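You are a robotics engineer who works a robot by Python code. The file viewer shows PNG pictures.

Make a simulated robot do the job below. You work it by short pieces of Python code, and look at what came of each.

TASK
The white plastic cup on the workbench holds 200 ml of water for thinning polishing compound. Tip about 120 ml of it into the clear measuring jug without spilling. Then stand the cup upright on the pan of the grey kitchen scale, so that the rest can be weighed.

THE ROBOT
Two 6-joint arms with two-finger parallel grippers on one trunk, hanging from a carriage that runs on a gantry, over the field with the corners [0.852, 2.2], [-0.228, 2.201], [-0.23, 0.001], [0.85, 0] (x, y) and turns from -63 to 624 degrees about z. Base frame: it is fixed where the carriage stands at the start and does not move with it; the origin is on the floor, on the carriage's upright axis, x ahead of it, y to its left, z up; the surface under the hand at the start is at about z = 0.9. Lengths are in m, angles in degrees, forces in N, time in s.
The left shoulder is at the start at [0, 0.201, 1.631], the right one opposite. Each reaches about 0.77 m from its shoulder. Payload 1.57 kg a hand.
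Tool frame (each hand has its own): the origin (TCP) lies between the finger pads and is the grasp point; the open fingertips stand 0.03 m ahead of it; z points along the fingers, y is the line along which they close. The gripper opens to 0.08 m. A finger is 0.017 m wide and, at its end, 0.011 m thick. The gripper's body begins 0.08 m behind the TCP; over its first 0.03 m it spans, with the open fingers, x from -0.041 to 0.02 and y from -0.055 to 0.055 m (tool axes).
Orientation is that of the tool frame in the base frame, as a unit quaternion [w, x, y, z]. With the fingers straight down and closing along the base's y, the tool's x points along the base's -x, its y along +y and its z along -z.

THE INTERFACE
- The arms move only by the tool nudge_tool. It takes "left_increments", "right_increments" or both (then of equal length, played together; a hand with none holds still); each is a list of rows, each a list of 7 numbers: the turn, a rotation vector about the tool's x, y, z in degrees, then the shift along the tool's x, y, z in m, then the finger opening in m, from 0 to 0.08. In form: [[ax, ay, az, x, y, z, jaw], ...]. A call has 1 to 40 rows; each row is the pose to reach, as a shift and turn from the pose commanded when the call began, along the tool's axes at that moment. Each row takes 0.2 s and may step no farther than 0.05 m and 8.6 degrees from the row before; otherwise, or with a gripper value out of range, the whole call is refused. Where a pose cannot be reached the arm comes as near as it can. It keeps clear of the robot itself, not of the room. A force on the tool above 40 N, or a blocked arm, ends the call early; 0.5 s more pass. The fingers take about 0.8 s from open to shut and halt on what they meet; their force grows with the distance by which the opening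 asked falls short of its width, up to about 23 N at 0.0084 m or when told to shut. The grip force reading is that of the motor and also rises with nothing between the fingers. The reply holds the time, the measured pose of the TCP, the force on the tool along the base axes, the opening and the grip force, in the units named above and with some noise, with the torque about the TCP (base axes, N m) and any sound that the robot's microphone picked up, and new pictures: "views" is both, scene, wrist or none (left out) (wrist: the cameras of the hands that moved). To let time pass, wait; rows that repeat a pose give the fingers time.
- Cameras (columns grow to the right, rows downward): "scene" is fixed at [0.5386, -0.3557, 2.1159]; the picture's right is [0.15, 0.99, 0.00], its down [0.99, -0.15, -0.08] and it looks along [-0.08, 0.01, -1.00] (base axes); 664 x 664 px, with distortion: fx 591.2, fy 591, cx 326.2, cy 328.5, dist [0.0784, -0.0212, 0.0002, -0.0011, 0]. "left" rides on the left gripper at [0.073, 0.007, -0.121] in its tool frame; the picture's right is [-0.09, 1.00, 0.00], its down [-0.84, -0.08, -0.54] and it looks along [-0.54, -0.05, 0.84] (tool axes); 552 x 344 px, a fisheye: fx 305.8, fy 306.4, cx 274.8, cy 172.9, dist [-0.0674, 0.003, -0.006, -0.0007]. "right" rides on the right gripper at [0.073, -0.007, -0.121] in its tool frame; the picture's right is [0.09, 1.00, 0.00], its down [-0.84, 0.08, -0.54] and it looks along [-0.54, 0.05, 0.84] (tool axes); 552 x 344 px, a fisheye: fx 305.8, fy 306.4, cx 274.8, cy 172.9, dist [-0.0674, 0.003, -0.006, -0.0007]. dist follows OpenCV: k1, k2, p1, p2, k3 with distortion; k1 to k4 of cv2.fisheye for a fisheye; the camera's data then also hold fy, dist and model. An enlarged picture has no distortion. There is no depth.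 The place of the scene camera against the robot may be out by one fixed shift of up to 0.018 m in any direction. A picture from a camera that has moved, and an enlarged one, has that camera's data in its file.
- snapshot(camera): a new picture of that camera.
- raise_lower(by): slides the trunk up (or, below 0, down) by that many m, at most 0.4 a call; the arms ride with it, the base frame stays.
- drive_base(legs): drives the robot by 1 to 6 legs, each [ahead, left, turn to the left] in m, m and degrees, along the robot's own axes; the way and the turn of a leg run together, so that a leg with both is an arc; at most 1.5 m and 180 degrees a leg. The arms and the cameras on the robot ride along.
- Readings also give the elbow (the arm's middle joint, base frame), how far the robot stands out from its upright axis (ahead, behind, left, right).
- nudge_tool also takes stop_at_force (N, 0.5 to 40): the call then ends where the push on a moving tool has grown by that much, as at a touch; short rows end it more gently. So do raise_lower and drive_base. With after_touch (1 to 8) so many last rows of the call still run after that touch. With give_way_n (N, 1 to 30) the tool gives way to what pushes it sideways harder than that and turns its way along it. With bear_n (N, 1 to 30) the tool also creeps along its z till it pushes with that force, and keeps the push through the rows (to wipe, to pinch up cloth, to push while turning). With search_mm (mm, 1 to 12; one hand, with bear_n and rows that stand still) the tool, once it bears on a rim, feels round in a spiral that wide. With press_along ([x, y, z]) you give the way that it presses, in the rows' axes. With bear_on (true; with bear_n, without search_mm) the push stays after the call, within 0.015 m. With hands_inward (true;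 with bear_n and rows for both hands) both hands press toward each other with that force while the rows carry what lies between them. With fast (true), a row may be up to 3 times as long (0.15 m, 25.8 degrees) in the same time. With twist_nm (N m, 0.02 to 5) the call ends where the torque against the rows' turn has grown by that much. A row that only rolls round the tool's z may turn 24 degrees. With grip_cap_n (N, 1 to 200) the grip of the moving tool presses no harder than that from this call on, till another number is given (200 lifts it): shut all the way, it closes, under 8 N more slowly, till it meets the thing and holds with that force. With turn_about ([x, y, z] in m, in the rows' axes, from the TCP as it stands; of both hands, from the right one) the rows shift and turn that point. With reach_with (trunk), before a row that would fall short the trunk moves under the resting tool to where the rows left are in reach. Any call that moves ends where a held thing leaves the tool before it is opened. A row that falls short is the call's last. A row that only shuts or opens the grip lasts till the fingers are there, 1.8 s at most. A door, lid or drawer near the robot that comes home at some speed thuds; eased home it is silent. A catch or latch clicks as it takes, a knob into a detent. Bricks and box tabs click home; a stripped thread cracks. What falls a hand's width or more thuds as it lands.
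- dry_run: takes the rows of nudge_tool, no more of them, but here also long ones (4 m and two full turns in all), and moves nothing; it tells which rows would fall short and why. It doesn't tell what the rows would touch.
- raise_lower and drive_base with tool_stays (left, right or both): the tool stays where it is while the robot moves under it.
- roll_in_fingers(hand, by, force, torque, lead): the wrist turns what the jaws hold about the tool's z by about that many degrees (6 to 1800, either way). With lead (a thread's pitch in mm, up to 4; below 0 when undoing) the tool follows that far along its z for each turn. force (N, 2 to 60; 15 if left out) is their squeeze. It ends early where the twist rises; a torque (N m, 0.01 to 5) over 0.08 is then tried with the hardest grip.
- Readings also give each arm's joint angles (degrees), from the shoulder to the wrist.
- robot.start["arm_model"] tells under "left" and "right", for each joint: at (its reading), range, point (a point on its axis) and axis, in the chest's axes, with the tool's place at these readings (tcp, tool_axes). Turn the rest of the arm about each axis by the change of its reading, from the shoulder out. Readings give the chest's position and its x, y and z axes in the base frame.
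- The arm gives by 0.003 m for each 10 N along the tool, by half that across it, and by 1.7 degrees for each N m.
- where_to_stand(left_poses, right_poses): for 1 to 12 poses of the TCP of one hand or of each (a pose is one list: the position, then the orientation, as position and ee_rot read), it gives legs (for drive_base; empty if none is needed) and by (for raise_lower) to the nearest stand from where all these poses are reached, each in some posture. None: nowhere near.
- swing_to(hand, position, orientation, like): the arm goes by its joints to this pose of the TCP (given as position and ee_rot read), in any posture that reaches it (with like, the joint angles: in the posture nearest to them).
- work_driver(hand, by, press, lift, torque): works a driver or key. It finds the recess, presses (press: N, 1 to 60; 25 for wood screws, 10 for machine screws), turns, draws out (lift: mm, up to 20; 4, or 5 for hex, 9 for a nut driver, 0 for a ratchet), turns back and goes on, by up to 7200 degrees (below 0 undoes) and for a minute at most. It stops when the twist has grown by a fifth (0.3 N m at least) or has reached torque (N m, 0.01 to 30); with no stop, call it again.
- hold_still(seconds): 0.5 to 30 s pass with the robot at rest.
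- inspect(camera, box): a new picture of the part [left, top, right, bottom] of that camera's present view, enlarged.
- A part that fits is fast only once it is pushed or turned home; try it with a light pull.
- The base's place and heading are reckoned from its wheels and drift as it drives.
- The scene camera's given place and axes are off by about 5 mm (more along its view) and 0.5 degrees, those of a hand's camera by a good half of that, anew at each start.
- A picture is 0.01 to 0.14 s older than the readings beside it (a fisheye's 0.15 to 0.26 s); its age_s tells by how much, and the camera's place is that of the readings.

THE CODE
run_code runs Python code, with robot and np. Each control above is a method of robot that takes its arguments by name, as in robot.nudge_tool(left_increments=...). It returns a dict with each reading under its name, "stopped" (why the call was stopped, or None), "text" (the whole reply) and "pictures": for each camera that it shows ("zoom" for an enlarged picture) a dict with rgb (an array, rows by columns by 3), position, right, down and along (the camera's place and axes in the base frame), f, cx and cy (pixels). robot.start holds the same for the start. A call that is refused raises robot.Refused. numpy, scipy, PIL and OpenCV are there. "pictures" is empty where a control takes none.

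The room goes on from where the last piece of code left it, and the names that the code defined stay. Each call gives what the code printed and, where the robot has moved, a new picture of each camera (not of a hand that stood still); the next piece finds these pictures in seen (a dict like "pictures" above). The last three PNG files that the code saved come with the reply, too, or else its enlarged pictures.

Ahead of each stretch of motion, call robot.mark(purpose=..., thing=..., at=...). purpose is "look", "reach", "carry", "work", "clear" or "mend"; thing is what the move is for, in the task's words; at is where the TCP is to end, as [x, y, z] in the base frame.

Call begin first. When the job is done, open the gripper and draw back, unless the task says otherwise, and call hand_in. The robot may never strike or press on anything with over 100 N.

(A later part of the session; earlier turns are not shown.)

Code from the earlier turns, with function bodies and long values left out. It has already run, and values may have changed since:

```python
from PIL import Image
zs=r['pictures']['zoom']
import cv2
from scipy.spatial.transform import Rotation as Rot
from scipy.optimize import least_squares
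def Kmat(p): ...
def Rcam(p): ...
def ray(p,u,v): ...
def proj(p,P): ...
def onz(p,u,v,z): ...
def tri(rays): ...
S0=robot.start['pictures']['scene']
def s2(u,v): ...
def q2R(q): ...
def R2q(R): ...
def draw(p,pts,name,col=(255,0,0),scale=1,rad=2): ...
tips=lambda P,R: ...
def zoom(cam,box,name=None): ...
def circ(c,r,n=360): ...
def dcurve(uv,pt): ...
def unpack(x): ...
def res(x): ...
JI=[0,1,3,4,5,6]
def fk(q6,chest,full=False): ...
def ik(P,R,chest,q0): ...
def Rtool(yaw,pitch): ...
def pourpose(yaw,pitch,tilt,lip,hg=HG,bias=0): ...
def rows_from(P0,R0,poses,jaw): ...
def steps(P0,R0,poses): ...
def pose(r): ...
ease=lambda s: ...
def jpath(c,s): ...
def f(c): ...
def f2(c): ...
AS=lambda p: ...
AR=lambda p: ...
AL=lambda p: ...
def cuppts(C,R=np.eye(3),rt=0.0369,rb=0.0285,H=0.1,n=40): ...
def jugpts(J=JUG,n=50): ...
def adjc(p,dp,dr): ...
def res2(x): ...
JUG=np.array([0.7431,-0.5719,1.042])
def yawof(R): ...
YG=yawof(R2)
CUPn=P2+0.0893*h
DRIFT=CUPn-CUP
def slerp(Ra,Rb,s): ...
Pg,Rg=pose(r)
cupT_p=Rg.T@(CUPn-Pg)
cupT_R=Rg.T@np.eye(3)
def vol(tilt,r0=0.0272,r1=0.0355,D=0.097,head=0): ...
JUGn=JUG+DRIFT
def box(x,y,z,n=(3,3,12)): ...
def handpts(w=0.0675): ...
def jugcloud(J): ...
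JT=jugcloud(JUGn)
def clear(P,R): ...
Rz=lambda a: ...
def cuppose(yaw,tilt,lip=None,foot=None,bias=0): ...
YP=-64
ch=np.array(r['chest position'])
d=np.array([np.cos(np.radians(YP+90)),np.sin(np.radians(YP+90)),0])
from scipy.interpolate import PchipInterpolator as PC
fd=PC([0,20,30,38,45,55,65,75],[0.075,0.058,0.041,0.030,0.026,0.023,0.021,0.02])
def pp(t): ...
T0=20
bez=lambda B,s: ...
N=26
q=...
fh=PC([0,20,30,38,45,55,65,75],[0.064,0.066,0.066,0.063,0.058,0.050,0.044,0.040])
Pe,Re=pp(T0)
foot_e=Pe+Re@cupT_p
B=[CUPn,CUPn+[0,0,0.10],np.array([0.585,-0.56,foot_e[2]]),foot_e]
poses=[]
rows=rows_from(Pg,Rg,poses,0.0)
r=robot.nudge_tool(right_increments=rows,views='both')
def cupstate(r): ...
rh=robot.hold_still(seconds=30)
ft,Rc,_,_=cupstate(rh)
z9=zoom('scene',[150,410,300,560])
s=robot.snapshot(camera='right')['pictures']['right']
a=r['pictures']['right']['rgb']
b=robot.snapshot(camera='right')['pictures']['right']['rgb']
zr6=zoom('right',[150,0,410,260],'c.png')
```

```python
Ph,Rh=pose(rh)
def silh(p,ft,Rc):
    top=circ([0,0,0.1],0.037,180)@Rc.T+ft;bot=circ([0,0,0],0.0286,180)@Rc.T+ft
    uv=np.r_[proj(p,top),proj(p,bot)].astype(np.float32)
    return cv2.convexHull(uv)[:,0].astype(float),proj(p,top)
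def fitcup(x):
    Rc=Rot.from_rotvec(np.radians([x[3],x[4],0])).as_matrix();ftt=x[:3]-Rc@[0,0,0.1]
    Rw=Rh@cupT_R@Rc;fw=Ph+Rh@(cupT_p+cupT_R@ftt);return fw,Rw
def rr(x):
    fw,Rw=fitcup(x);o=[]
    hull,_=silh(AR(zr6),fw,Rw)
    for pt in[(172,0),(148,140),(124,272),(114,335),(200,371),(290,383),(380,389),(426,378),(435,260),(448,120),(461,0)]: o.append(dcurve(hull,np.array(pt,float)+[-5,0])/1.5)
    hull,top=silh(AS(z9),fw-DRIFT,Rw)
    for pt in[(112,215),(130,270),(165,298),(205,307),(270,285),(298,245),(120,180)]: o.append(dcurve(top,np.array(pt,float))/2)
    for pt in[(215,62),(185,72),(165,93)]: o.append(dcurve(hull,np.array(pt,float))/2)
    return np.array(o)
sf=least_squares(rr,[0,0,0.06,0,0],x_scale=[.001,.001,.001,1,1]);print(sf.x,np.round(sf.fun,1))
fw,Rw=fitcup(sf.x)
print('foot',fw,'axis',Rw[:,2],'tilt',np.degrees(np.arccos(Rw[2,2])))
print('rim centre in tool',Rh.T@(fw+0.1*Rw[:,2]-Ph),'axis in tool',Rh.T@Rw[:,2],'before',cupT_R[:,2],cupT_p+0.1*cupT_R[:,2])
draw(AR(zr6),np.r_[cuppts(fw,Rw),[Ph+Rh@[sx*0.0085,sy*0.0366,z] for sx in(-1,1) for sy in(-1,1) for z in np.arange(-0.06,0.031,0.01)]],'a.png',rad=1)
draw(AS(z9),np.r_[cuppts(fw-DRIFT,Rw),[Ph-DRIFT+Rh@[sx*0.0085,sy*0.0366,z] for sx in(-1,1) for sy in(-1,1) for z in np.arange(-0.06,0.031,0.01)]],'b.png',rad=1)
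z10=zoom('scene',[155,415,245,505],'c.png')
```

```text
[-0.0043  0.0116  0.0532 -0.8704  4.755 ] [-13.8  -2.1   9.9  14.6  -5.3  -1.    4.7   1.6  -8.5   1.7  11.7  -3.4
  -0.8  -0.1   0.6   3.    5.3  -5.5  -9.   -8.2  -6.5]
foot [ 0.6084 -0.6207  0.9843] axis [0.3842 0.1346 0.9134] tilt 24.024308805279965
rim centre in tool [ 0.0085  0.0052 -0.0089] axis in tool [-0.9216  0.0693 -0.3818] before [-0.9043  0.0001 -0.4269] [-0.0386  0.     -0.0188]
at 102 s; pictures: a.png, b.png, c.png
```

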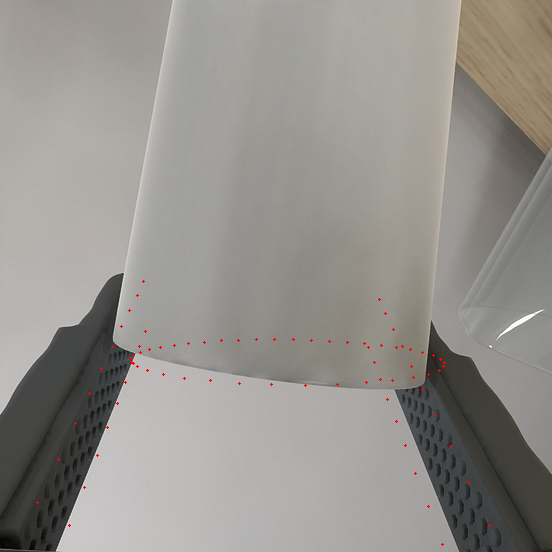

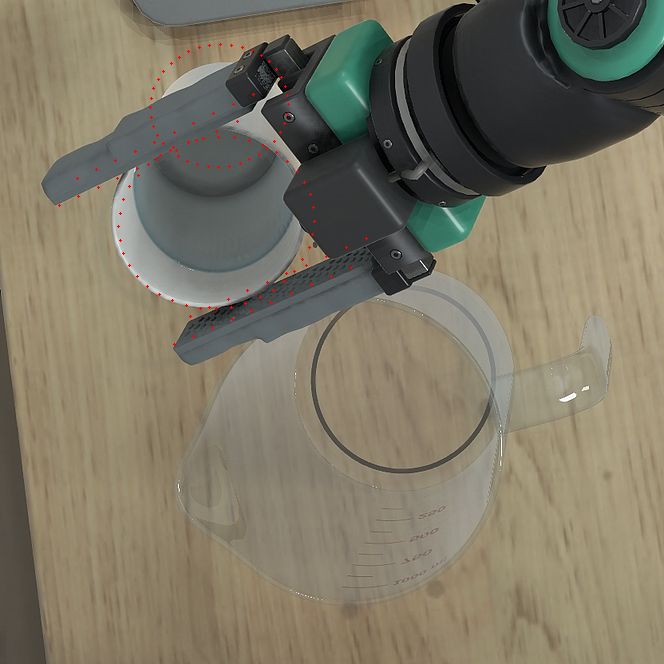

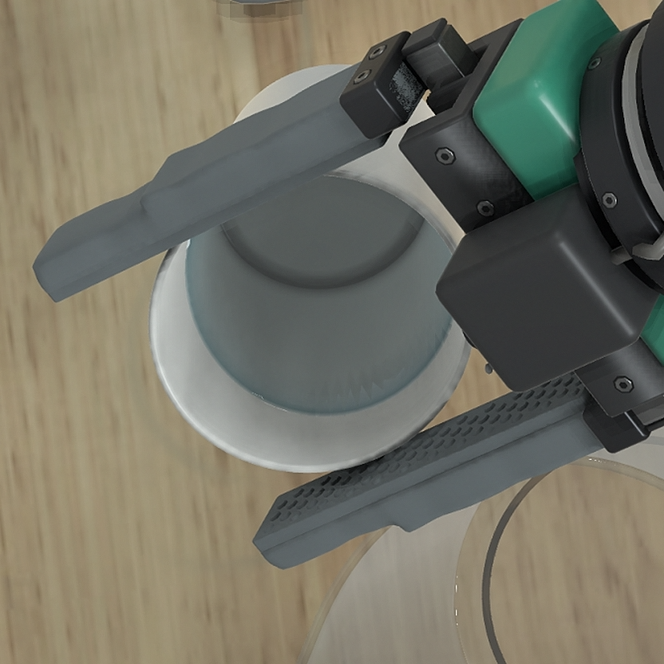

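```python
def silh(p,ft,Rc):
    top=circ([0,0,0.1],0.037,180)@Rc.T+ft;bot=circ([0,0,0],0.0286,180)@Rc.T+ft
    uv=np.r_[proj(p,top),proj(p,bot)]
    return uv[cv2.convexHull(uv.astype(np.float32),returnPoints=False)[:,0]],proj(p,top)
def rr(x):
    fw,Rw=fitcup(x);o=[]
    hull,_=silh(AR(zr6),fw,Rw)
    for pt in[(172,0),(148,140),(124,272),(114,335),(200,371),(290,383),(380,389),(426,378),(435,260),(448,120),(461,0)]: o.append(dcurve(hull,np.array(pt,float)+[-5,0])/1.5)
    hull,top=silh(AS(z10),fw-DRIFT+[x[5],x[6],0],Rw)
    for pt in[(149,330),(160,382),(200,432),(250,462),(310,473),(370,461),(435,419),(466,362),(168,252)]: o.append(dcurve(top,np.array(pt,float))/2)
    for pt in[(335,65),(290,73),(255,97),(237,120)]: o.append(dcurve(hull,np.array(pt,float))/2)
    o+=[x[5]/0.002,x[6]/0.002]
    return np.array(o)
sf=least_squares(rr,[-0.008,0.008,0.055,0,0,0,0],x_scale=[.001,.001,.001,1,1,.001,.001]);print(sf.x,np.round(sf.fun,1))
fw,Rw=fitcup(sf.x)
print('foot',fw,'axis',Rw[:,2],'tilt',np.degrees(np.arccos(Rw[2,2])))
print('rim centre in tool',Rh.T@(fw+0.1*Rw[:,2]-Ph),'axis in tool',Rh.T@Rw[:,2],'before',cupT_R[:,2],cupT_p+0.1*cupT_R[:,2])
draw(AR(zr6),np.r_[cuppts(fw,Rw),[Ph+Rh@[sx*0.0085,sy*0.0366,z] for sx in(-1,1) for sy in(-1,1) for z in np.arange(-0.06,0.031,0.01)]],'a.png',rad=1)
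draw(AS(z10),np.r_[cuppts(fw,Rw),[Ph+Rh@[sx*0.0085,sy*0.0366,z] for sx in(-1,1) for sy in(-1,1) for z in np.arange(-0.06,0.031,0.01)]]-DRIFT+[sf.x[5],sf.x[6],0],'b.png',rad=1)
zz_=zoom('right',[330,130,410,210],'c.png')
```

```text
[-0.0081  0.0081  0.0542  3.0934 -1.6843  0.001  -0.0001] [ 0.6 -0.1  0.2 -0.7  0.9 -0.1 -0.7  0.6 -0.6 -0.6  0.7  0.2 -0.4  0.8
  0.4 -0.1  0.3 -0.3  1.1  0.1 -1.1  0.  -0.2 -0.2  0.5 -0. ]
foot [ 0.6163 -0.62    0.9825] axis [0.2628 0.1101 0.9585] tilt 16.554906915890776
rim centre in tool [ 0.0078  0.     -0.0095] axis in tool [-0.9099 -0.0589 -0.4105] before [-0.9043  0.0001 -0.4269] [-0.0386  0.     -0.0188]
at 102 s; pictures: a.png, b.png, c.png
```

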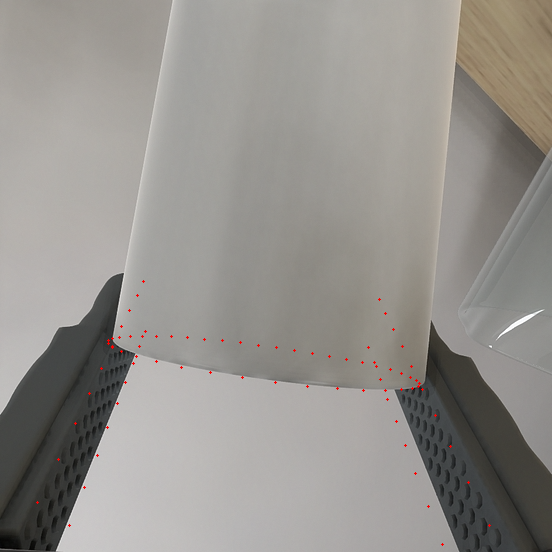

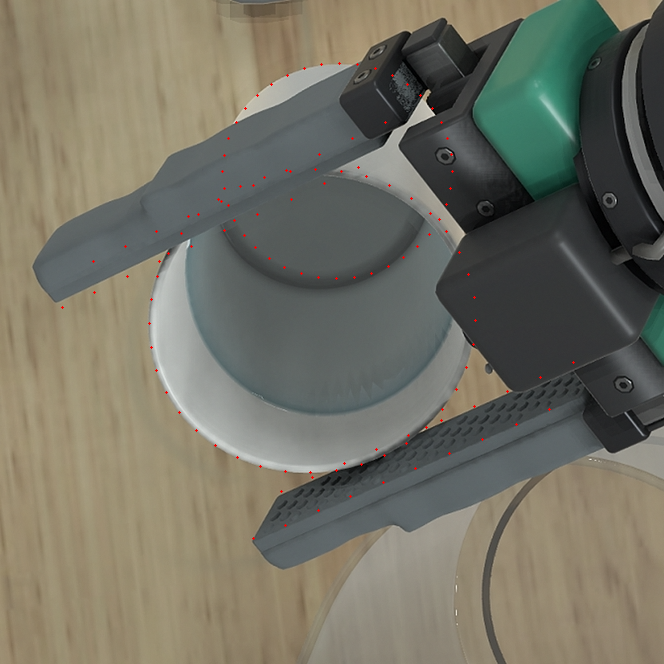

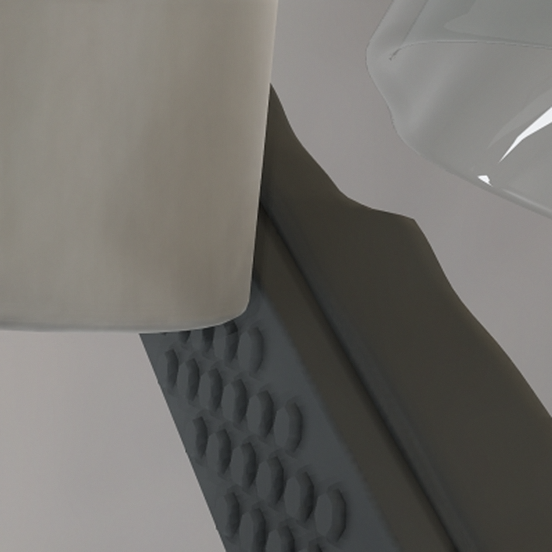

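```python
zz_=zoom('right',[160,110,240,190],'c.png')
zk=zoom('scene',[575,240,664,360],'b.png')
for pt in [(135,549),(350,520),(555,486),(95,520),(56,205),(85,167),(500,104),(548,135),(590,445)]:
    print(pt,onz(AS(zs),*pt,0.915)+DRIFT)
cupT2_p=Rh.T@(fw-Ph);cupT2_R=Rh.T@Rw
CP2=np.concatenate([circ([0,0,z],0.0286+0.084*z,48) for z in np.linspace(0,0.1,26)])@cupT2_R.T+cupT2_p
HP2=handpts(0.0733)
bot=circ([0,0,0],0.0286,72)@Rw.T+fw;low=bot[np.argmin(bot[:,2])];print('lowest',low,'xmin',bot[:,0].min())
base=np.array([0.3202,0.0012,0])
for dx,dh in [(-0.012,0),(-0.016,0),(0.03,-3.5),(0.05,-5),(0.075,-7),(0.08,-7),(0.105,-9)]:
    Rm=Rz(dh);tf=lambda X:(X-base)@Rm.T+base+[dx,0,0]
    cl=min(JT.query(tf(HP2@Rh.T+Ph)-[0,0,z])[0].min() for z in np.linspace(0.02,0.08,13))
    print(dx,dh,'low',tf(low),'xmin',tf(bot)[:,0].min().round(4),'hand-jug',round(cl,4))
```

```text
(135, 549) [ 0.5742 -0.6522  0.915 ]
(350, 520) [ 0.5758 -0.5578  0.915 ]
(555, 486) [ 0.5746 -0.4672  0.915 ]
(95, 520) [ 0.5592 -0.6678  0.915 ]
(56, 205) [ 0.42   -0.6668  0.915 ]
(85, 167) [ 0.4053 -0.6519  0.915 ]
(500, 104) [ 0.4051 -0.467   0.915 ]
(548, 135) [ 0.4219 -0.4481  0.915 ]
(590, 445) [ 0.5593 -0.4495  0.915 ]
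lowest [ 0.642  -0.6104  0.9743] xmin 0.5887509213257429
-0.012 0 low [ 0.63   -0.6104  0.9743] xmin 0.5768 hand-jug 0.0041
-0.016 0 low [ 0.626  -0.6104  0.9743] xmin 0.5728 hand-jug 0.0078
0.03 -3.5 low [ 0.6341 -0.6289  0.9743] xmin 0.5803 hand-jug 0.0029
0.05 -5 low [ 0.6375 -0.6362  0.9743] xmin 0.5835 hand-jug 0.0009
0.075 -7 low [ 0.6401 -0.6451  0.9743] xmin 0.5859 hand-jug 0.0002
0.08 -7 low [ 0.6451 -0.6451  0.9743] xmin 0.5909 hand-jug 0.0003
0.105 -9 low [ 0.6474 -0.6533  0.9743] xmin 0.593 hand-jug 0.0001
at 102 s; pictures: c.png, b.png
```

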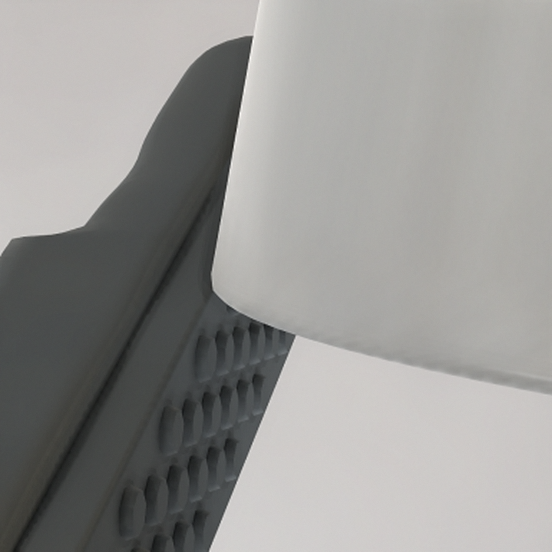

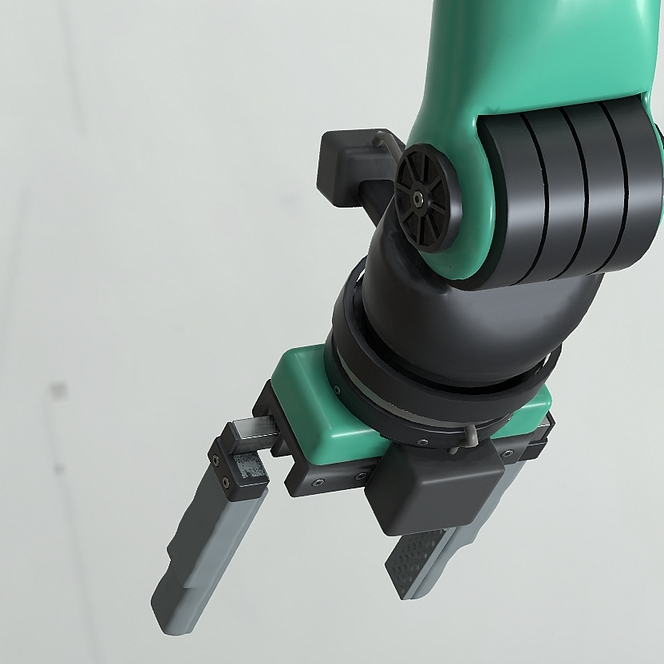

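```python
for dx,dy in [(0,0.07),(0,0.085),(0,0.10),(0.004,0.10),(0.004,0.11),(0.004,0.12)]:
    X=HP2@Rh.T+Ph;C=CP2@Rh.T+Ph
    c1=min(min(JT.query(X+np.array([dx,dy,0])*s)[0].min(),JT.query(C+np.array([dx,dy,0])*s)[0].min()) for s in np.linspace(0,1,21))
    c2=min(min(JT.query(X+[dx,dy,-z])[0].min(),JT.query(C+[dx,dy,-z])[0].min()) for z in np.linspace(0.0,0.08,17))
    print(dx,dy,round(c1,4),round(c2,4))
ch2=np.array([0.3208,0.1017,1.427])
for yp_ in (-64,-72,-80):
    d_=np.array([np.cos(np.radians(yp_+90)),np.sin(np.radians(yp_+90)),0]);q=np.array([40,16,70,125,38,-138.])
    for t in (20,40,55,66):
        q,e=ik(*cuppose(yp_,t,JUGn-float(fd(t))*d_+[0,0,float(fh(t))]),ch2,q);print(yp_,t,np.round(q),round(e,1))
    for ft_ in ([0.62,-0.52,0.899],[0.62,-0.52,0.96],[0.49,-0.56,0.915],[0.49,-0.56,0.97]):
        q,e=ik(*cuppose(yp_,0,foot=np.array(ft_)),ch2,np.array([40,16,70,125,38,-138.]));print('   ',ft_,np.round(q),round(e,1))
for pt in [(648,655),(700,940),(640,950),(672,963)]: print(onz(AS(S0),(pt[0]+.5)/2-.5,(pt[1]+.5)/2-.5,0.931 if pt[0] in(648,700) else 0.9)+DRIFT)
```

```text
0 0.07 0.0033 0.0003
0 0.085 0.0033 0.0003
0 0.1 0.0033 0.004
0.004 0.1 0.0034 0.0017
0.004 0.11 0.0035 0.009
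0.004 0.12 0.0033 0.0172
-64 20 [  50.   31.   63.  143.   36. -161.] 0.0
-64 40 [  44.   35.   55.  120.   41. -157.] 0.0
-64 55 [  41.   39.   45.  104.   44. -153.] 0.0
-64 66 [  40.   43.   34.   91.   47. -149.] 0.0
    [0.62, -0.52, 0.899] [  49.   12.   65.  133.   19. -128.] 0.0
    [0.62, -0.52, 0.96] [  49.    9.   84.  154.   32. -151.] 0.0
    [0.49, -0.56, 0.915] [  67.    5.   76.  164.   15. -166.] 23.2
    [0.49, -0.56, 0.97] [  65.    3.   91.  164.   28. -167.] 29.1
-72 20 [  46.   31.   63.  131.   44. -147.] 0.0
-72 40 [  40.   38.   50.  113.   50. -147.] 0.0
-72 55 [  38.   45.   33.   99.   54. -143.] 0.0
-72 66 [  37.   52.   14.   87.   56. -137.] 3.8
    [0.62, -0.52, 0.899] [  44.   15.   61.  117.   28. -108.] 0.0
    [0.62, -0.52, 0.96] [  44.   11.   81.  137.   39. -132.] 0.0
    [0.49, -0.56, 0.915] [  67.    5.   78.  164.   19. -163.] 3.5
    [0.49, -0.56, 0.97] [  66.    3.   93.  164.   32. -164.] 9.2
-80 20 [  42.   33.   61.  123.   53. -136.] 0.0
-80 40 [  37.   44.   39.  108.   59. -136.] 0.0
-80 55 [  36.   54.   14.   95.   61. -130.] 5.6
-80 66 [  35.   53.   14.   92.   63. -138.] 14.6
    [0.62, -0.52, 0.899] [ 40.  19.  55. 110.  38. -95.] 0.0
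    [0.62, -0.52, 0.96] [  40.   15.   76.  127.   47. -118.] 0.0
    [0.49, -0.56, 0.915] [  63.    6.   77.  141.   25. -136.] 0.0
    [0.49, -0.56, 0.97] [  63.    4.   93.  154.   36. -151.] 0.0
[ 0.442  -0.3619  0.931 ]
[ 0.7256 -0.3533  0.931 ]
[ 0.7313 -0.4137  0.9   ]
[ 0.7486 -0.384   0.9   ]
at 102 s; pictures: none, as the robot has not moved
```

```python
robot.mark(purpose='mend',thing='white plastic cup',at=[0.636,-0.619,1.008])
r=robot.drive_base(legs=[[-0.013,0,0]],stop_at_force=4);print(r['text'])
P3,R3=pose(r)
z11=zoom('scene',[150,400,270,520]);draw(AS(z11),np.r_[cuppts(P3+R3@cupT2_p,R3@cupT2_R),[P3+R3@[sx*0.0085,sy*0.0366,z] for sx in(-1,1) for sy in(-1,1) for z in np.arange(-0.06,0.031,0.01)]]-DRIFT+[sf.x[5],sf.x[6],0],'b.png',rad=1)
zr7=zoom('right',[150,0,410,260],'a.png')
```

```text
t: 102.9
left_position: [0.5341, 0.2, 0.8703]
left_ee_rot: [0.248, -0.002, 0.969, 0.0]
left_wrist_force: [-1.2, 0.1, 0.2]
left_wrist_torque: [0.01, -0.05, -0.01]
left_grip_width: 0.0799
left_gripper_force: 0.1
left_joint angles: [-0.5, -20.0, 0.0, 82.6, -0.4, -33.9, 0.8]
left_elbow: [0.2342, 0.2012, 1.2026]
right_position: [0.6334, -0.6191, 1.0812]
right_ee_rot: [0.37, 0.361, 0.755, -0.403]
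right_wrist_force: [0.8, 0.0, -2.2]
right_wrist_torque: [-0.05, -0.05, 0.01]
right_grip_width: 0.0733
right_gripper_force: 8.8
right_joint angles: [40.1, 16.4, 0.0, 69.9, 125.0, 37.6, -138.7]
right_elbow: [0.4002, -0.2756, 1.2191]
trunk travel left (down, up): [-0.501, 0.135]
robot x, y, heading: [0.3057, 0.0007, 0.4]
stands out: [0.379, 0.133, 0.263, 0.67]
chest position: [0.3055, 0.0013, 1.5011]
chest axes: [[1.0, 0.0029, -0.0006], [-0.0029, 1.0, 0.0002], [0.0006, -0.0001, 1.0]]
at 103 s; pictures: scene, right, left, b.png, a.png
```

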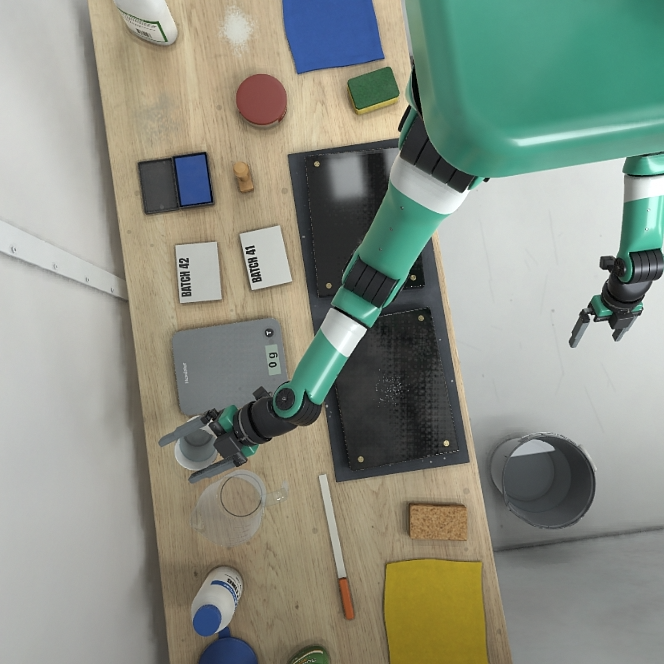

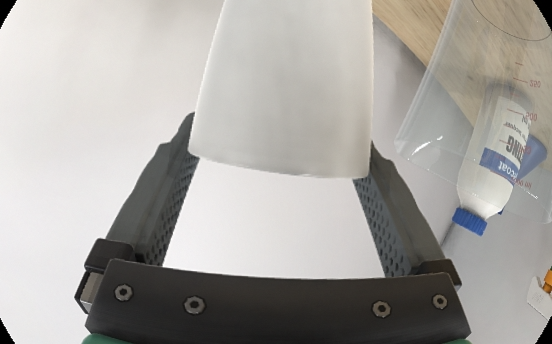

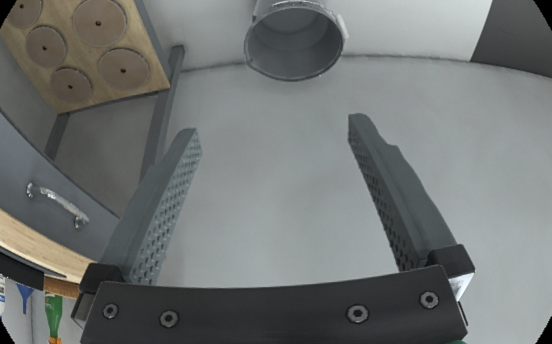

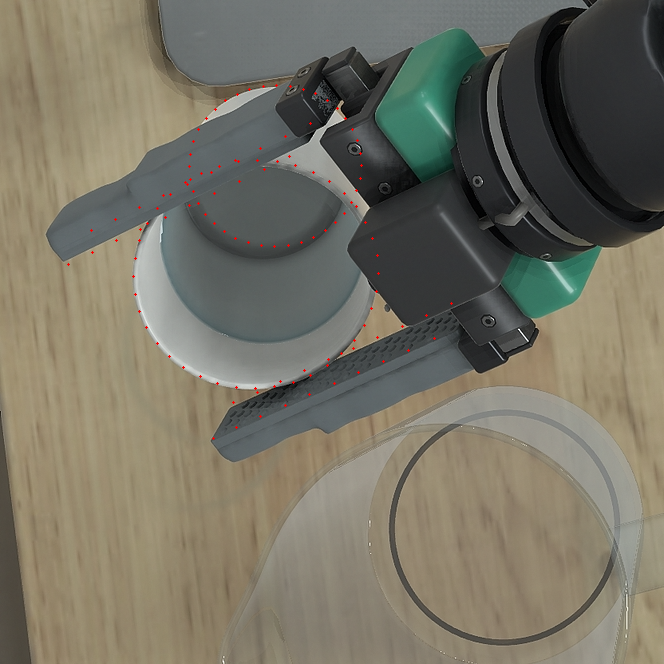

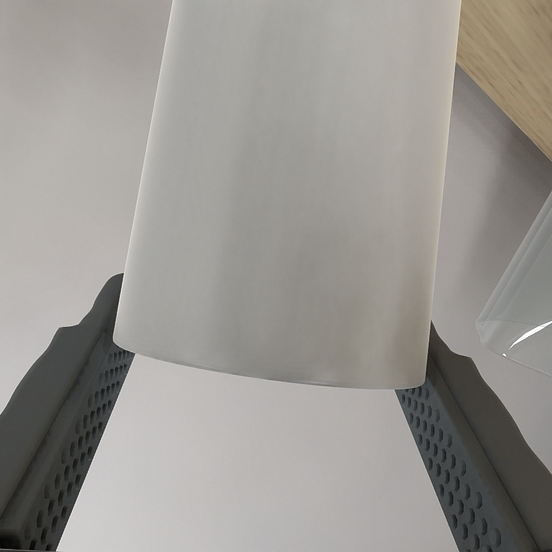

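```python
r=robot.raise_lower(by=-0.071,stop_at_force=3);print(r['text'])
P4,R4=pose(r)
bot=(circ([0,0,0],0.0286,72)@cupT2_R.T+cupT2_p)@R4.T+P4;print(bot[np.argmin(bot[:,2])],bot[np.argmin(bot[:,0])])
z11=zoom('scene',[150,380,290,520]);draw(AS(z11),np.r_[cuppts(P4+R4@cupT2_p,R4@cupT2_R),[P4+R4@[sx*0.0085,sy*0.0366,z] for sx in(-1,1) for sy in(-1,1) for z in np.arange(-0.06,0.031,0.01)]]-DRIFT+[sf.x[5],sf.x[6],0],'b.png',rad=1)
zr7=zoom('right',[150,0,410,260],'a.png')
```

```text
t: 108.0
left_position: [0.5352, 0.2004, 0.7986]
left_ee_rot: [0.248, -0.002, 0.969, 0.0]
left_wrist_force: [0.5, 0.4, -0.6]
left_wrist_torque: [0.05, 0.0, 0.02]
left_grip_width: 0.0799
left_gripper_force: 0.0
left_joint angles: [-0.5, -19.7, 0.0, 81.6, -0.4, -33.2, 0.7]
left_elbow: [0.2368, 0.1997, 1.1383]
right_position: [0.6365, -0.6198, 1.0114]
right_ee_rot: [0.37, 0.361, 0.755, -0.403]
right_wrist_force: [-1.0, -0.4, -2.3]
right_wrist_torque: [0.0, -0.05, -0.03]
right_grip_width: 0.0733
right_gripper_force: 8.3
right_joint angles: [40.1, 16.5, 0.0, 68.9, 124.1, 37.2, -137.6]
right_elbow: [0.3977, -0.2751, 1.1526]
trunk travel left (down, up): [-0.43, 0.206]
robot x, y, heading: [0.3052, 0.0008, 0.2]
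stands out: [0.379, 0.131, 0.263, 0.67]
chest position: [0.3058, 0.0012, 1.4335]
chest axes: [[1.0, 0.0029, -0.0001], [-0.0029, 1.0, 0.0002], [0.0001, -0.0002, 1.0]]
[ 0.6296 -0.6109  0.9046] [ 0.5764 -0.6205  0.9204]
at 108 s; pictures: scene, right, left, b.png, a.png
```

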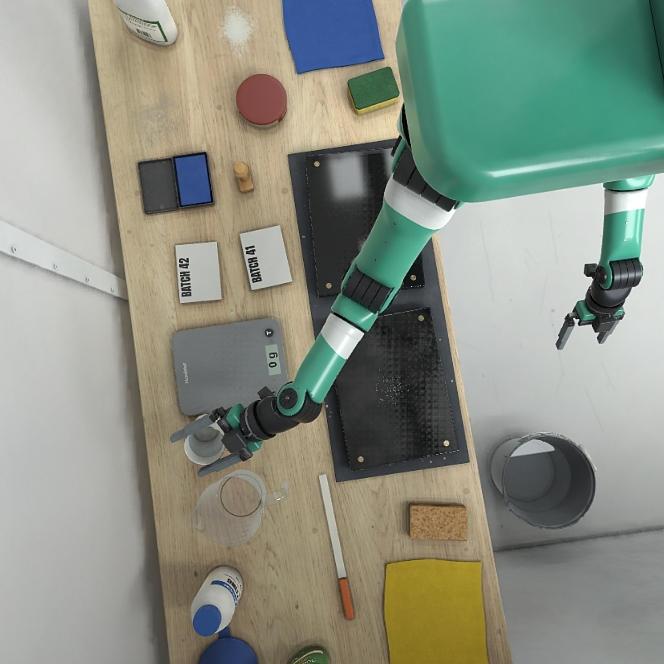

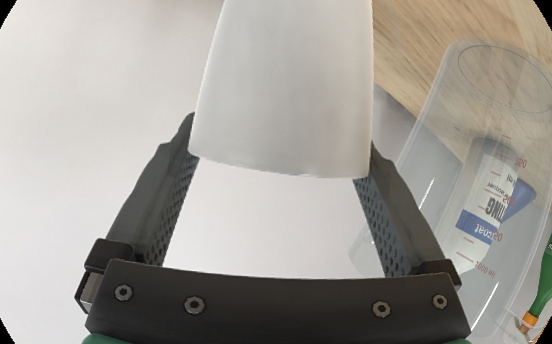

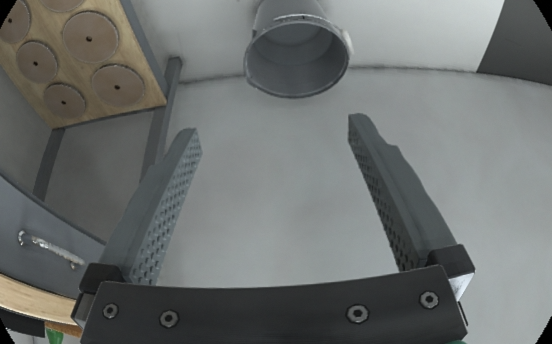

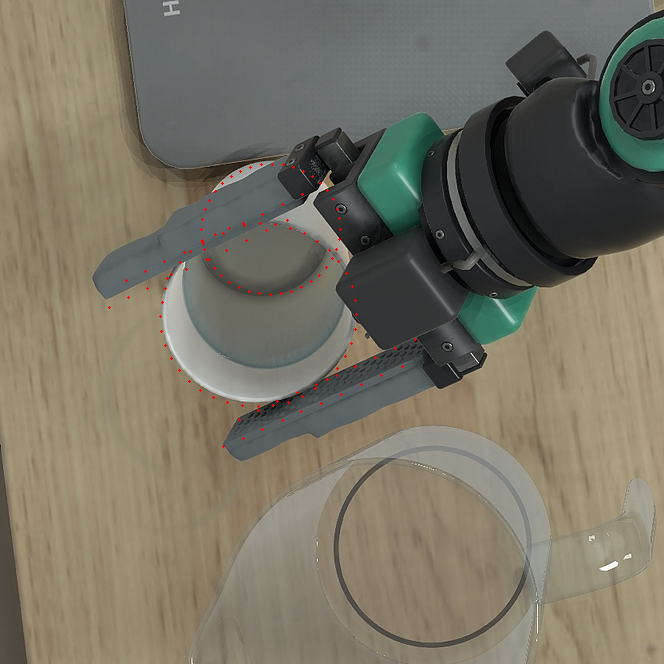

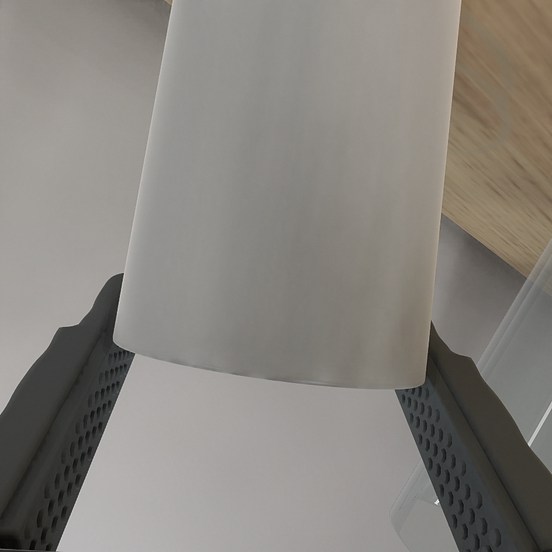

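```python
ch=np.array(r['chest position'])
f4=P4+R4@cupT2_p;Rc4=R4@cupT2_R;ax=Rc4[:,2]
rv=np.cross(ax,[0,0,1]);rv=rv/np.linalg.norm(rv)*np.arccos(ax[2])
B0=circ([0,0,0],0.0286,72);FT=np.array([0.621,-0.620,0.8985])
N=12;poses=[];q=np.array(r['right_joint angles'])[JI]
for s in np.linspace(0,1,N+1)[1:]:
    e=ease(min(1,s/0.85));Rw_=Rz(-6*e)@Rot.from_rotvec(rv*e).as_matrix();Rc=Rw_@Rc4
    ft=f4+(FT-f4)*e;zl_=0.9046+(0.9025-0.9046)*e+(FT[2]-0.9025)*ease(np.clip((s-0.7)/0.3,0,1));ft[2]=zl_-(B0@Rc.T)[:,2].min()
    R=Rw_@R4;P=ft-R@cupT2_p;poses.append((P,R));q,er=ik(P,R,ch,q)
    print(P,(B0@Rc.T+ft)[:,0].min().round(4),JT.query(HP2@R.T+P)[0].min().round(4),np.round(q),round(er,1))
print(yawof(R),np.degrees(np.arcsin(-R[2,2])),R[:,1])
for yw in(-70,-75,-80):
  for pt_ in (25,28):
    P_=FT+[0,0,0.056];R_=Rtool(yw,pt_);q_,er=ik(P_,R_,ch,q);print(yw,pt_,np.round(q_),round(er,1),JT.query(handpts(0.08)@R_.T+P_)[0].min().round(4))
rows=rows_from(P4,R4,poses,0.0);print(robot.dry_run(right_increments=rows)['text'])
```

```text
[ 0.6362 -0.6202  1.0113] 0.5768 0.0073 [  40.   17.   69.  124.   37. -137.] 0.0
[ 0.6355 -0.6212  1.0112] 0.5779 0.0079 [  40.   17.   69.  125.   37. -137.] 0.0
[ 0.6345 -0.6226  1.0109] 0.5796 0.0089 [  40.   17.   69.  125.   37. -135.] 0.0
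[ 0.6331 -0.6243  1.0104] 0.5816 0.0104 [  41.   17.   69.  126.   36. -134.] 0.0
[ 0.6315 -0.626   1.0097] 0.5839 0.012 [  41.   17.   69.  127.   36. -132.] 0.0
[ 0.6298 -0.6276  1.0088] 0.5863 0.014 [  42.   17.   69.  127.   35. -130.] 0.0
[ 0.6281 -0.629   1.0078] 0.5885 0.016 [  42.   17.   69.  128.   35. -128.] 0.0
[ 0.6267 -0.6301  1.0068] 0.5904 0.0177 [  43.   16.   69.  128.   34. -126.] 0.0
[ 0.6257 -0.6308  1.0057] 0.5918 0.019 [  43.   16.   69.  128.   34. -125.] 0.0
[ 0.6252 -0.6311  1.004 ] 0.5924 0.0198 [  43.   16.   68.  127.   33. -123.] 0.0
[ 0.6252 -0.6311  1.0024] 0.5924 0.0199 [  43.   17.   67.  127.   33. -123.] 0.0
[ 0.6252 -0.6311  1.0016] 0.5924 0.0199 [  43.   17.   67.  126.   33. -122.] 0.0
-71.56442064879329 24.238895992901416 [ 0.9383  0.3407 -0.0589]
-70 25 [  43.   18.   54.  110.   26. -100.] 0.0 0.0214
-70 28 [  44.   18.   57.  122.   28. -112.] 0.0 0.0214
-75 25 [ 41.  20.  50. 106.  32. -92.] 0.0 0.0205
-75 28 [  41.   20.   53.  116.   33. -102.] 0.0 0.0204
-80 25 [ 38.  23.  45. 103.  38. -86.] 0.0 0.0185
-80 28 [ 39.  23.  48. 112.  39. -95.] 0.0 0.0183
every row is in reach
at 108 s; pictures: scene
```

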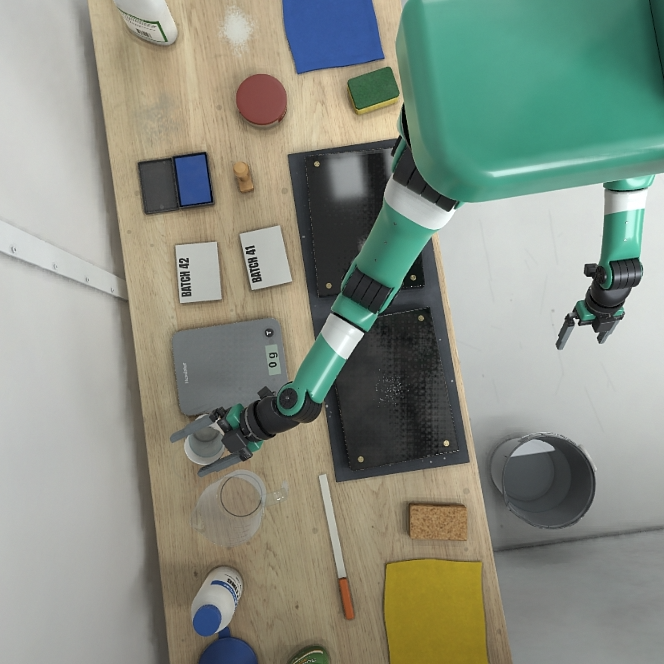

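```python
robot.mark(purpose='mend',thing='white plastic cup',at=list(map(float,poses[-1][0])))
r=robot.nudge_tool(right_increments=rows,views='both');print(r['text'])
rh=robot.hold_still(seconds=3);print(rh['right_mean force'],rh['right_grip_width'],rh['right_gripper_force'])
P5,R5=pose(rh)
z11=zoom('scene',[150,380,290,520]);draw(AS(z11),np.r_[cuppts(P5+R5@cupT2_p,R5@cupT2_R),[P5+R5@[sx*0.0085,sy*0.0366,z] for sx in(-1,1) for sy in(-1,1) for z in np.arange(-0.06,0.031,0.01)]]-DRIFT+[sf.x[5],sf.x[6],0],'b.png',rad=1)
zr7=zoom('right',[150,0,410,260],'a.png')
```

```text
t: 110.6
left_position: [0.5352, 0.2004, 0.7985]
left_ee_rot: [0.248, -0.002, 0.969, 0.0]
left_wrist_force: [-0.4, -0.5, 0.6]
left_wrist_torque: [-0.01, 0.0, 0.04]
left_grip_width: 0.0799
left_gripper_force: 0.0
left_joint angles: [-0.5, -19.7, 0.0, 81.6, -0.4, -33.2, 0.7]
left_elbow: [0.2368, 0.1997, 1.1383]
right_position: [0.6248, -0.6307, 1.0012]
right_ee_rot: [0.432, 0.468, 0.695, -0.333]
right_wrist_force: [-0.6, 1.2, -1.1]
right_wrist_torque: [0.07, 0.02, 0.03]
right_grip_width: 0.0733
right_gripper_force: 8.5
right_joint angles: [43.6, 16.2, 0.0, 67.5, 126.2, 32.3, -122.3]
right_elbow: [0.3891, -0.2782, 1.1526]
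right joints allow a turn about the tool's z of: [290.0, -50.0]
trunk travel left (down, up): [-0.43, 0.206]
robot x, y, heading: [0.3052, 0.0008, 0.2]
stands out: [0.371, 0.131, 0.263, 0.679]
chest position: [0.3058, 0.0012, 1.4335]
chest axes: [[1.0, 0.0029, -0.0001], [-0.0029, 1.0, 0.0001], [0.0001, -0.0001, 1.0]]
[-0.32, -0.12, -0.26] 0.0733 8.4
at 114 s; pictures: scene, right, b.png, a.png
```

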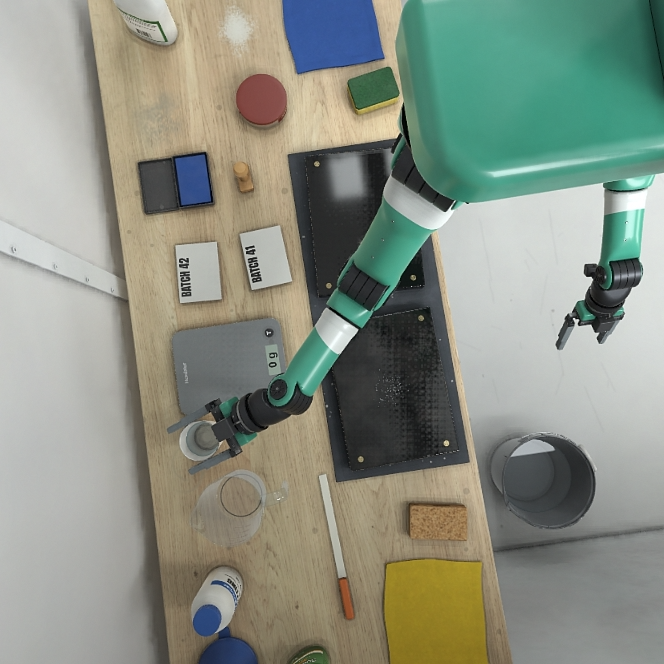

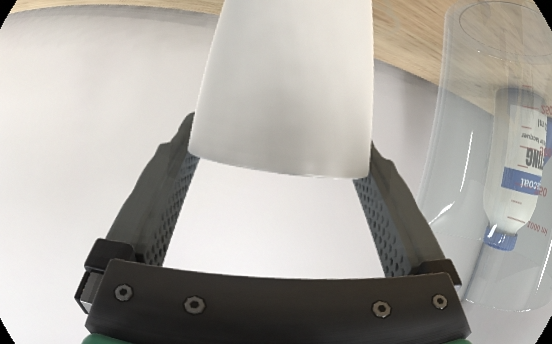

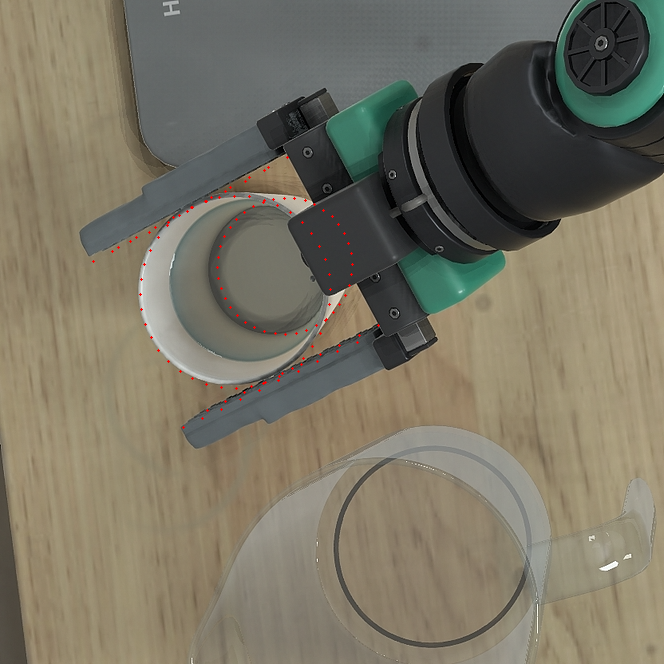

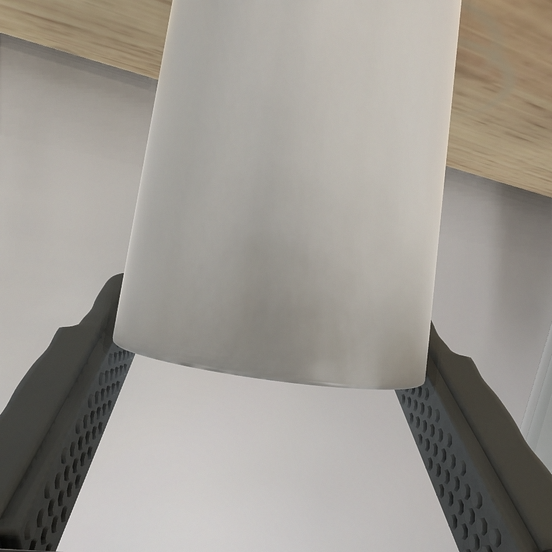

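```python
rim=P5+R5@(cupT2_p+0.1*cupT2_R[:,2]);print('rim',rim,'foot',P5+R5@cupT2_p)
CUP2=np.array([rim[0],rim[1],0.899]);YG2=yawof(R5);PG2=CUP2+[0,0,0.056];RG2=Rtool(YG2,27)
N=9;poses=[(P5,R5)]
for s in np.linspace(0,1,N+1)[1:]:
    e=ease(s);poses.append((P5+(PG2-P5)*e,slerp(R5,RG2,e)))
rows=rows_from(P5,R5,poses,0.08);print(robot.dry_run(right_increments=rows)['text'])
robot.mark(purpose='mend',thing='white plastic cup',at=list(map(float,PG2)))
r=robot.nudge_tool(right_increments=rows,views='both');print(r['text'])
P6,R6=pose(r)
z11=zoom('scene',[150,380,290,520]);draw(AS(z11),np.r_[cuppts(CUP2),[P6+R6@[sx*0.0085,sy*0.04,z] for sx in(-1,1) for sy in(-1,1) for z in np.arange(-0.06,0.031,0.01)]]-DRIFT+[sf.x[5],sf.x[6],0],'b.png',rad=1)
zr8=zoom('right',[130,0,430,300]);draw(AR(zr8),cuppts(CUP2),'a.png',rad=1)
```

```text
rim [ 0.6208 -0.6197  0.998 ] foot [ 0.6209 -0.62    0.898 ]
every row is in reach
t: 116.3
left_position: [0.5353, 0.2002, 0.7986]
left_ee_rot: [0.248, -0.002, 0.969, 0.0]
left_wrist_force: [-0.2, -0.8, -0.5]
left_wrist_torque: [0.01, -0.01, 0.02]
left_grip_width: 0.0799
left_gripper_force: 0.1
left_joint angles: [-0.5, -20.0, 0.0, 82.5, -0.4, -33.8, 0.7]
left_elbow: [0.2341, 0.2025, 1.1351]
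right_position: [0.6202, -0.6203, 0.9532]
right_ee_rot: [0.423, 0.498, 0.693, -0.306]
right_wrist_force: [0.3, 0.7, 0.5]
right_wrist_torque: [0.0, -0.03, -0.01]
right_grip_width: 0.0801
right_gripper_force: 0.1
right_joint angles: [43.1, 17.5, 0.0, 56.8, 118.0, 28.8, -107.5]
right_elbow: [0.3987, -0.2789, 1.152]
right joints allow a turn about the tool's z of: [280.0, -60.0]
trunk travel left (down, up): [-0.43, 0.206]
robot x, y, heading: [0.3052, 0.0008, 0.2]
stands out: [0.369, 0.133, 0.263, 0.667]
chest position: [0.3071, 0.0015, 1.4313]
chest axes: [[1.0, 0.0029, 0.0], [-0.0029, 1.0, 0.0], [0.0, 0.0, 1.0]]
at 116 s; pictures: scene, right, b.png, a.png
```

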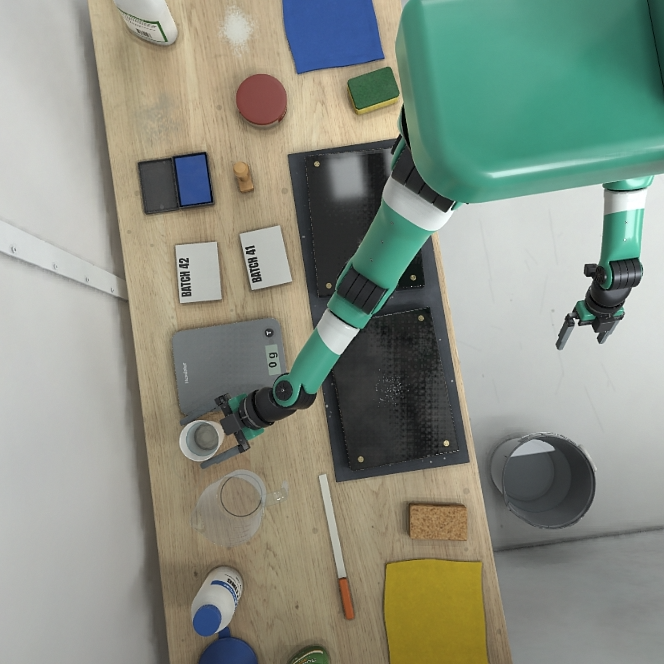

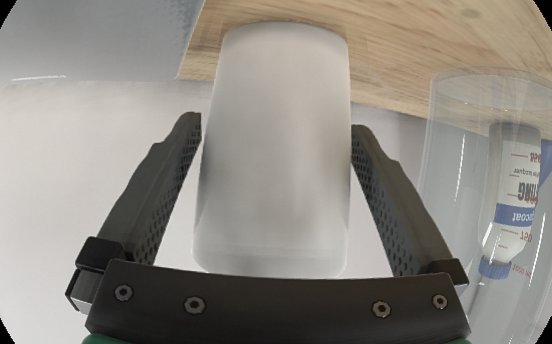

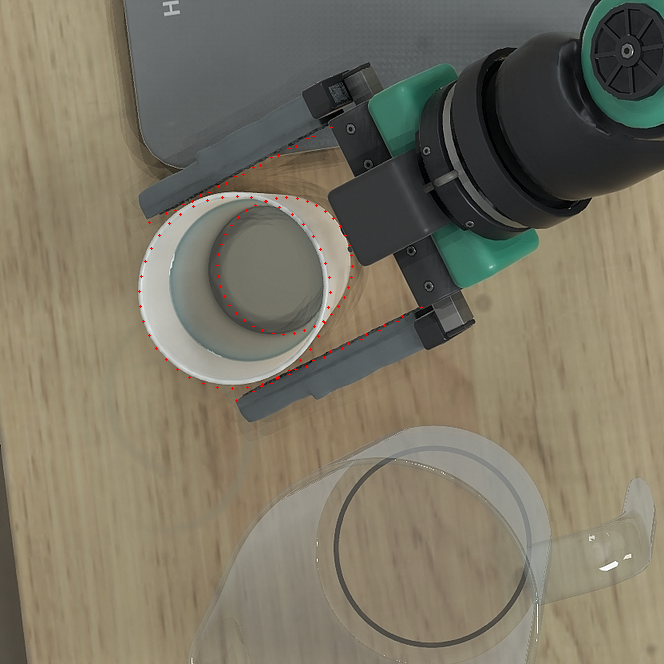

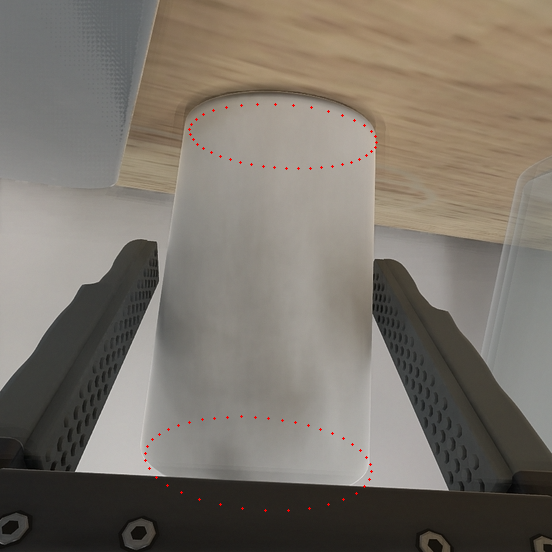

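```python
r=robot.nudge_tool(right_increments=[[0,0,0,0,0,0,0.0]],grip_cap_n=19,views='wrist');print(r['right_grip_width'],r['right_gripper_force'],r['t'])
rh=robot.hold_still(seconds=1);print(rh['right_grip_width'],rh['right_gripper_force'],rh['right_mean force'])
P7,R7=pose(rh);zg2=zoom('right',[130,0,430,300],'a.png')
poses=[(P7+[0,0,0.02*ease(s)],R7) for s in np.linspace(0,1,5)[1:]]
robot.mark(purpose='carry',thing='white plastic cup',at=[0.65,-0.62,1.08])
r=robot.nudge_tool(right_increments=rows_from(P7,R7,poses,0.0),views='both');print(r['text'])
rh=robot.hold_still(seconds=5);print(rh['right_grip_width'],rh['right_gripper_force'],rh['right_mean force'])
zg3=zoom('right',[130,0,430,300],'b.png')
```

```text
0.0672 18.3 117.2
0.0672 18.1 [0.26, 0.09, 0.16]
t: 119.5
left_position: [0.5353, 0.2004, 0.7986]
left_ee_rot: [0.248, -0.002, 0.969, 0.0]
left_wrist_force: [-0.9, -0.4, -0.3]
left_wrist_torque: [0.0, 0.03, 0.02]
left_grip_width: 0.0799
left_gripper_force: 0.0
left_joint angles: [-0.5, -20.0, 0.0, 82.5, -0.4, -33.8, 0.7]
left_elbow: [0.2341, 0.2025, 1.1351]
right_position: [0.6189, -0.6187, 0.9741]
right_ee_rot: [0.423, 0.498, 0.693, -0.306]
right_wrist_force: [-0.5, 0.1, -1.8]
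right_wrist_torque: [-0.01, 0.01, 0.03]
right_grip_width: 0.0672
right_gripper_force: 18.2
right_joint angles: [43.0, 15.8, 0.0, 64.7, 126.8, 32.2, -117.7]
right_elbow: [0.39, -0.2759, 1.1468]
right joints allow a turn about the tool's z of: [290.0, -50.0]
trunk travel left (down, up): [-0.43, 0.206]
robot x, y, heading: [0.3052, 0.0008, 0.2]
stands out: [0.364, 0.133, 0.263, 0.665]
chest position: [0.307, 0.0016, 1.4312]
chest axes: [[1.0, 0.0029, -0.0001], [-0.0029, 1.0, 0.0001], [0.0001, -0.0001, 1.0]]
0.0672 18.0 [0.11, -0.02, -2.33]
at 124 s; pictures: scene, right, a.png, b.png
```

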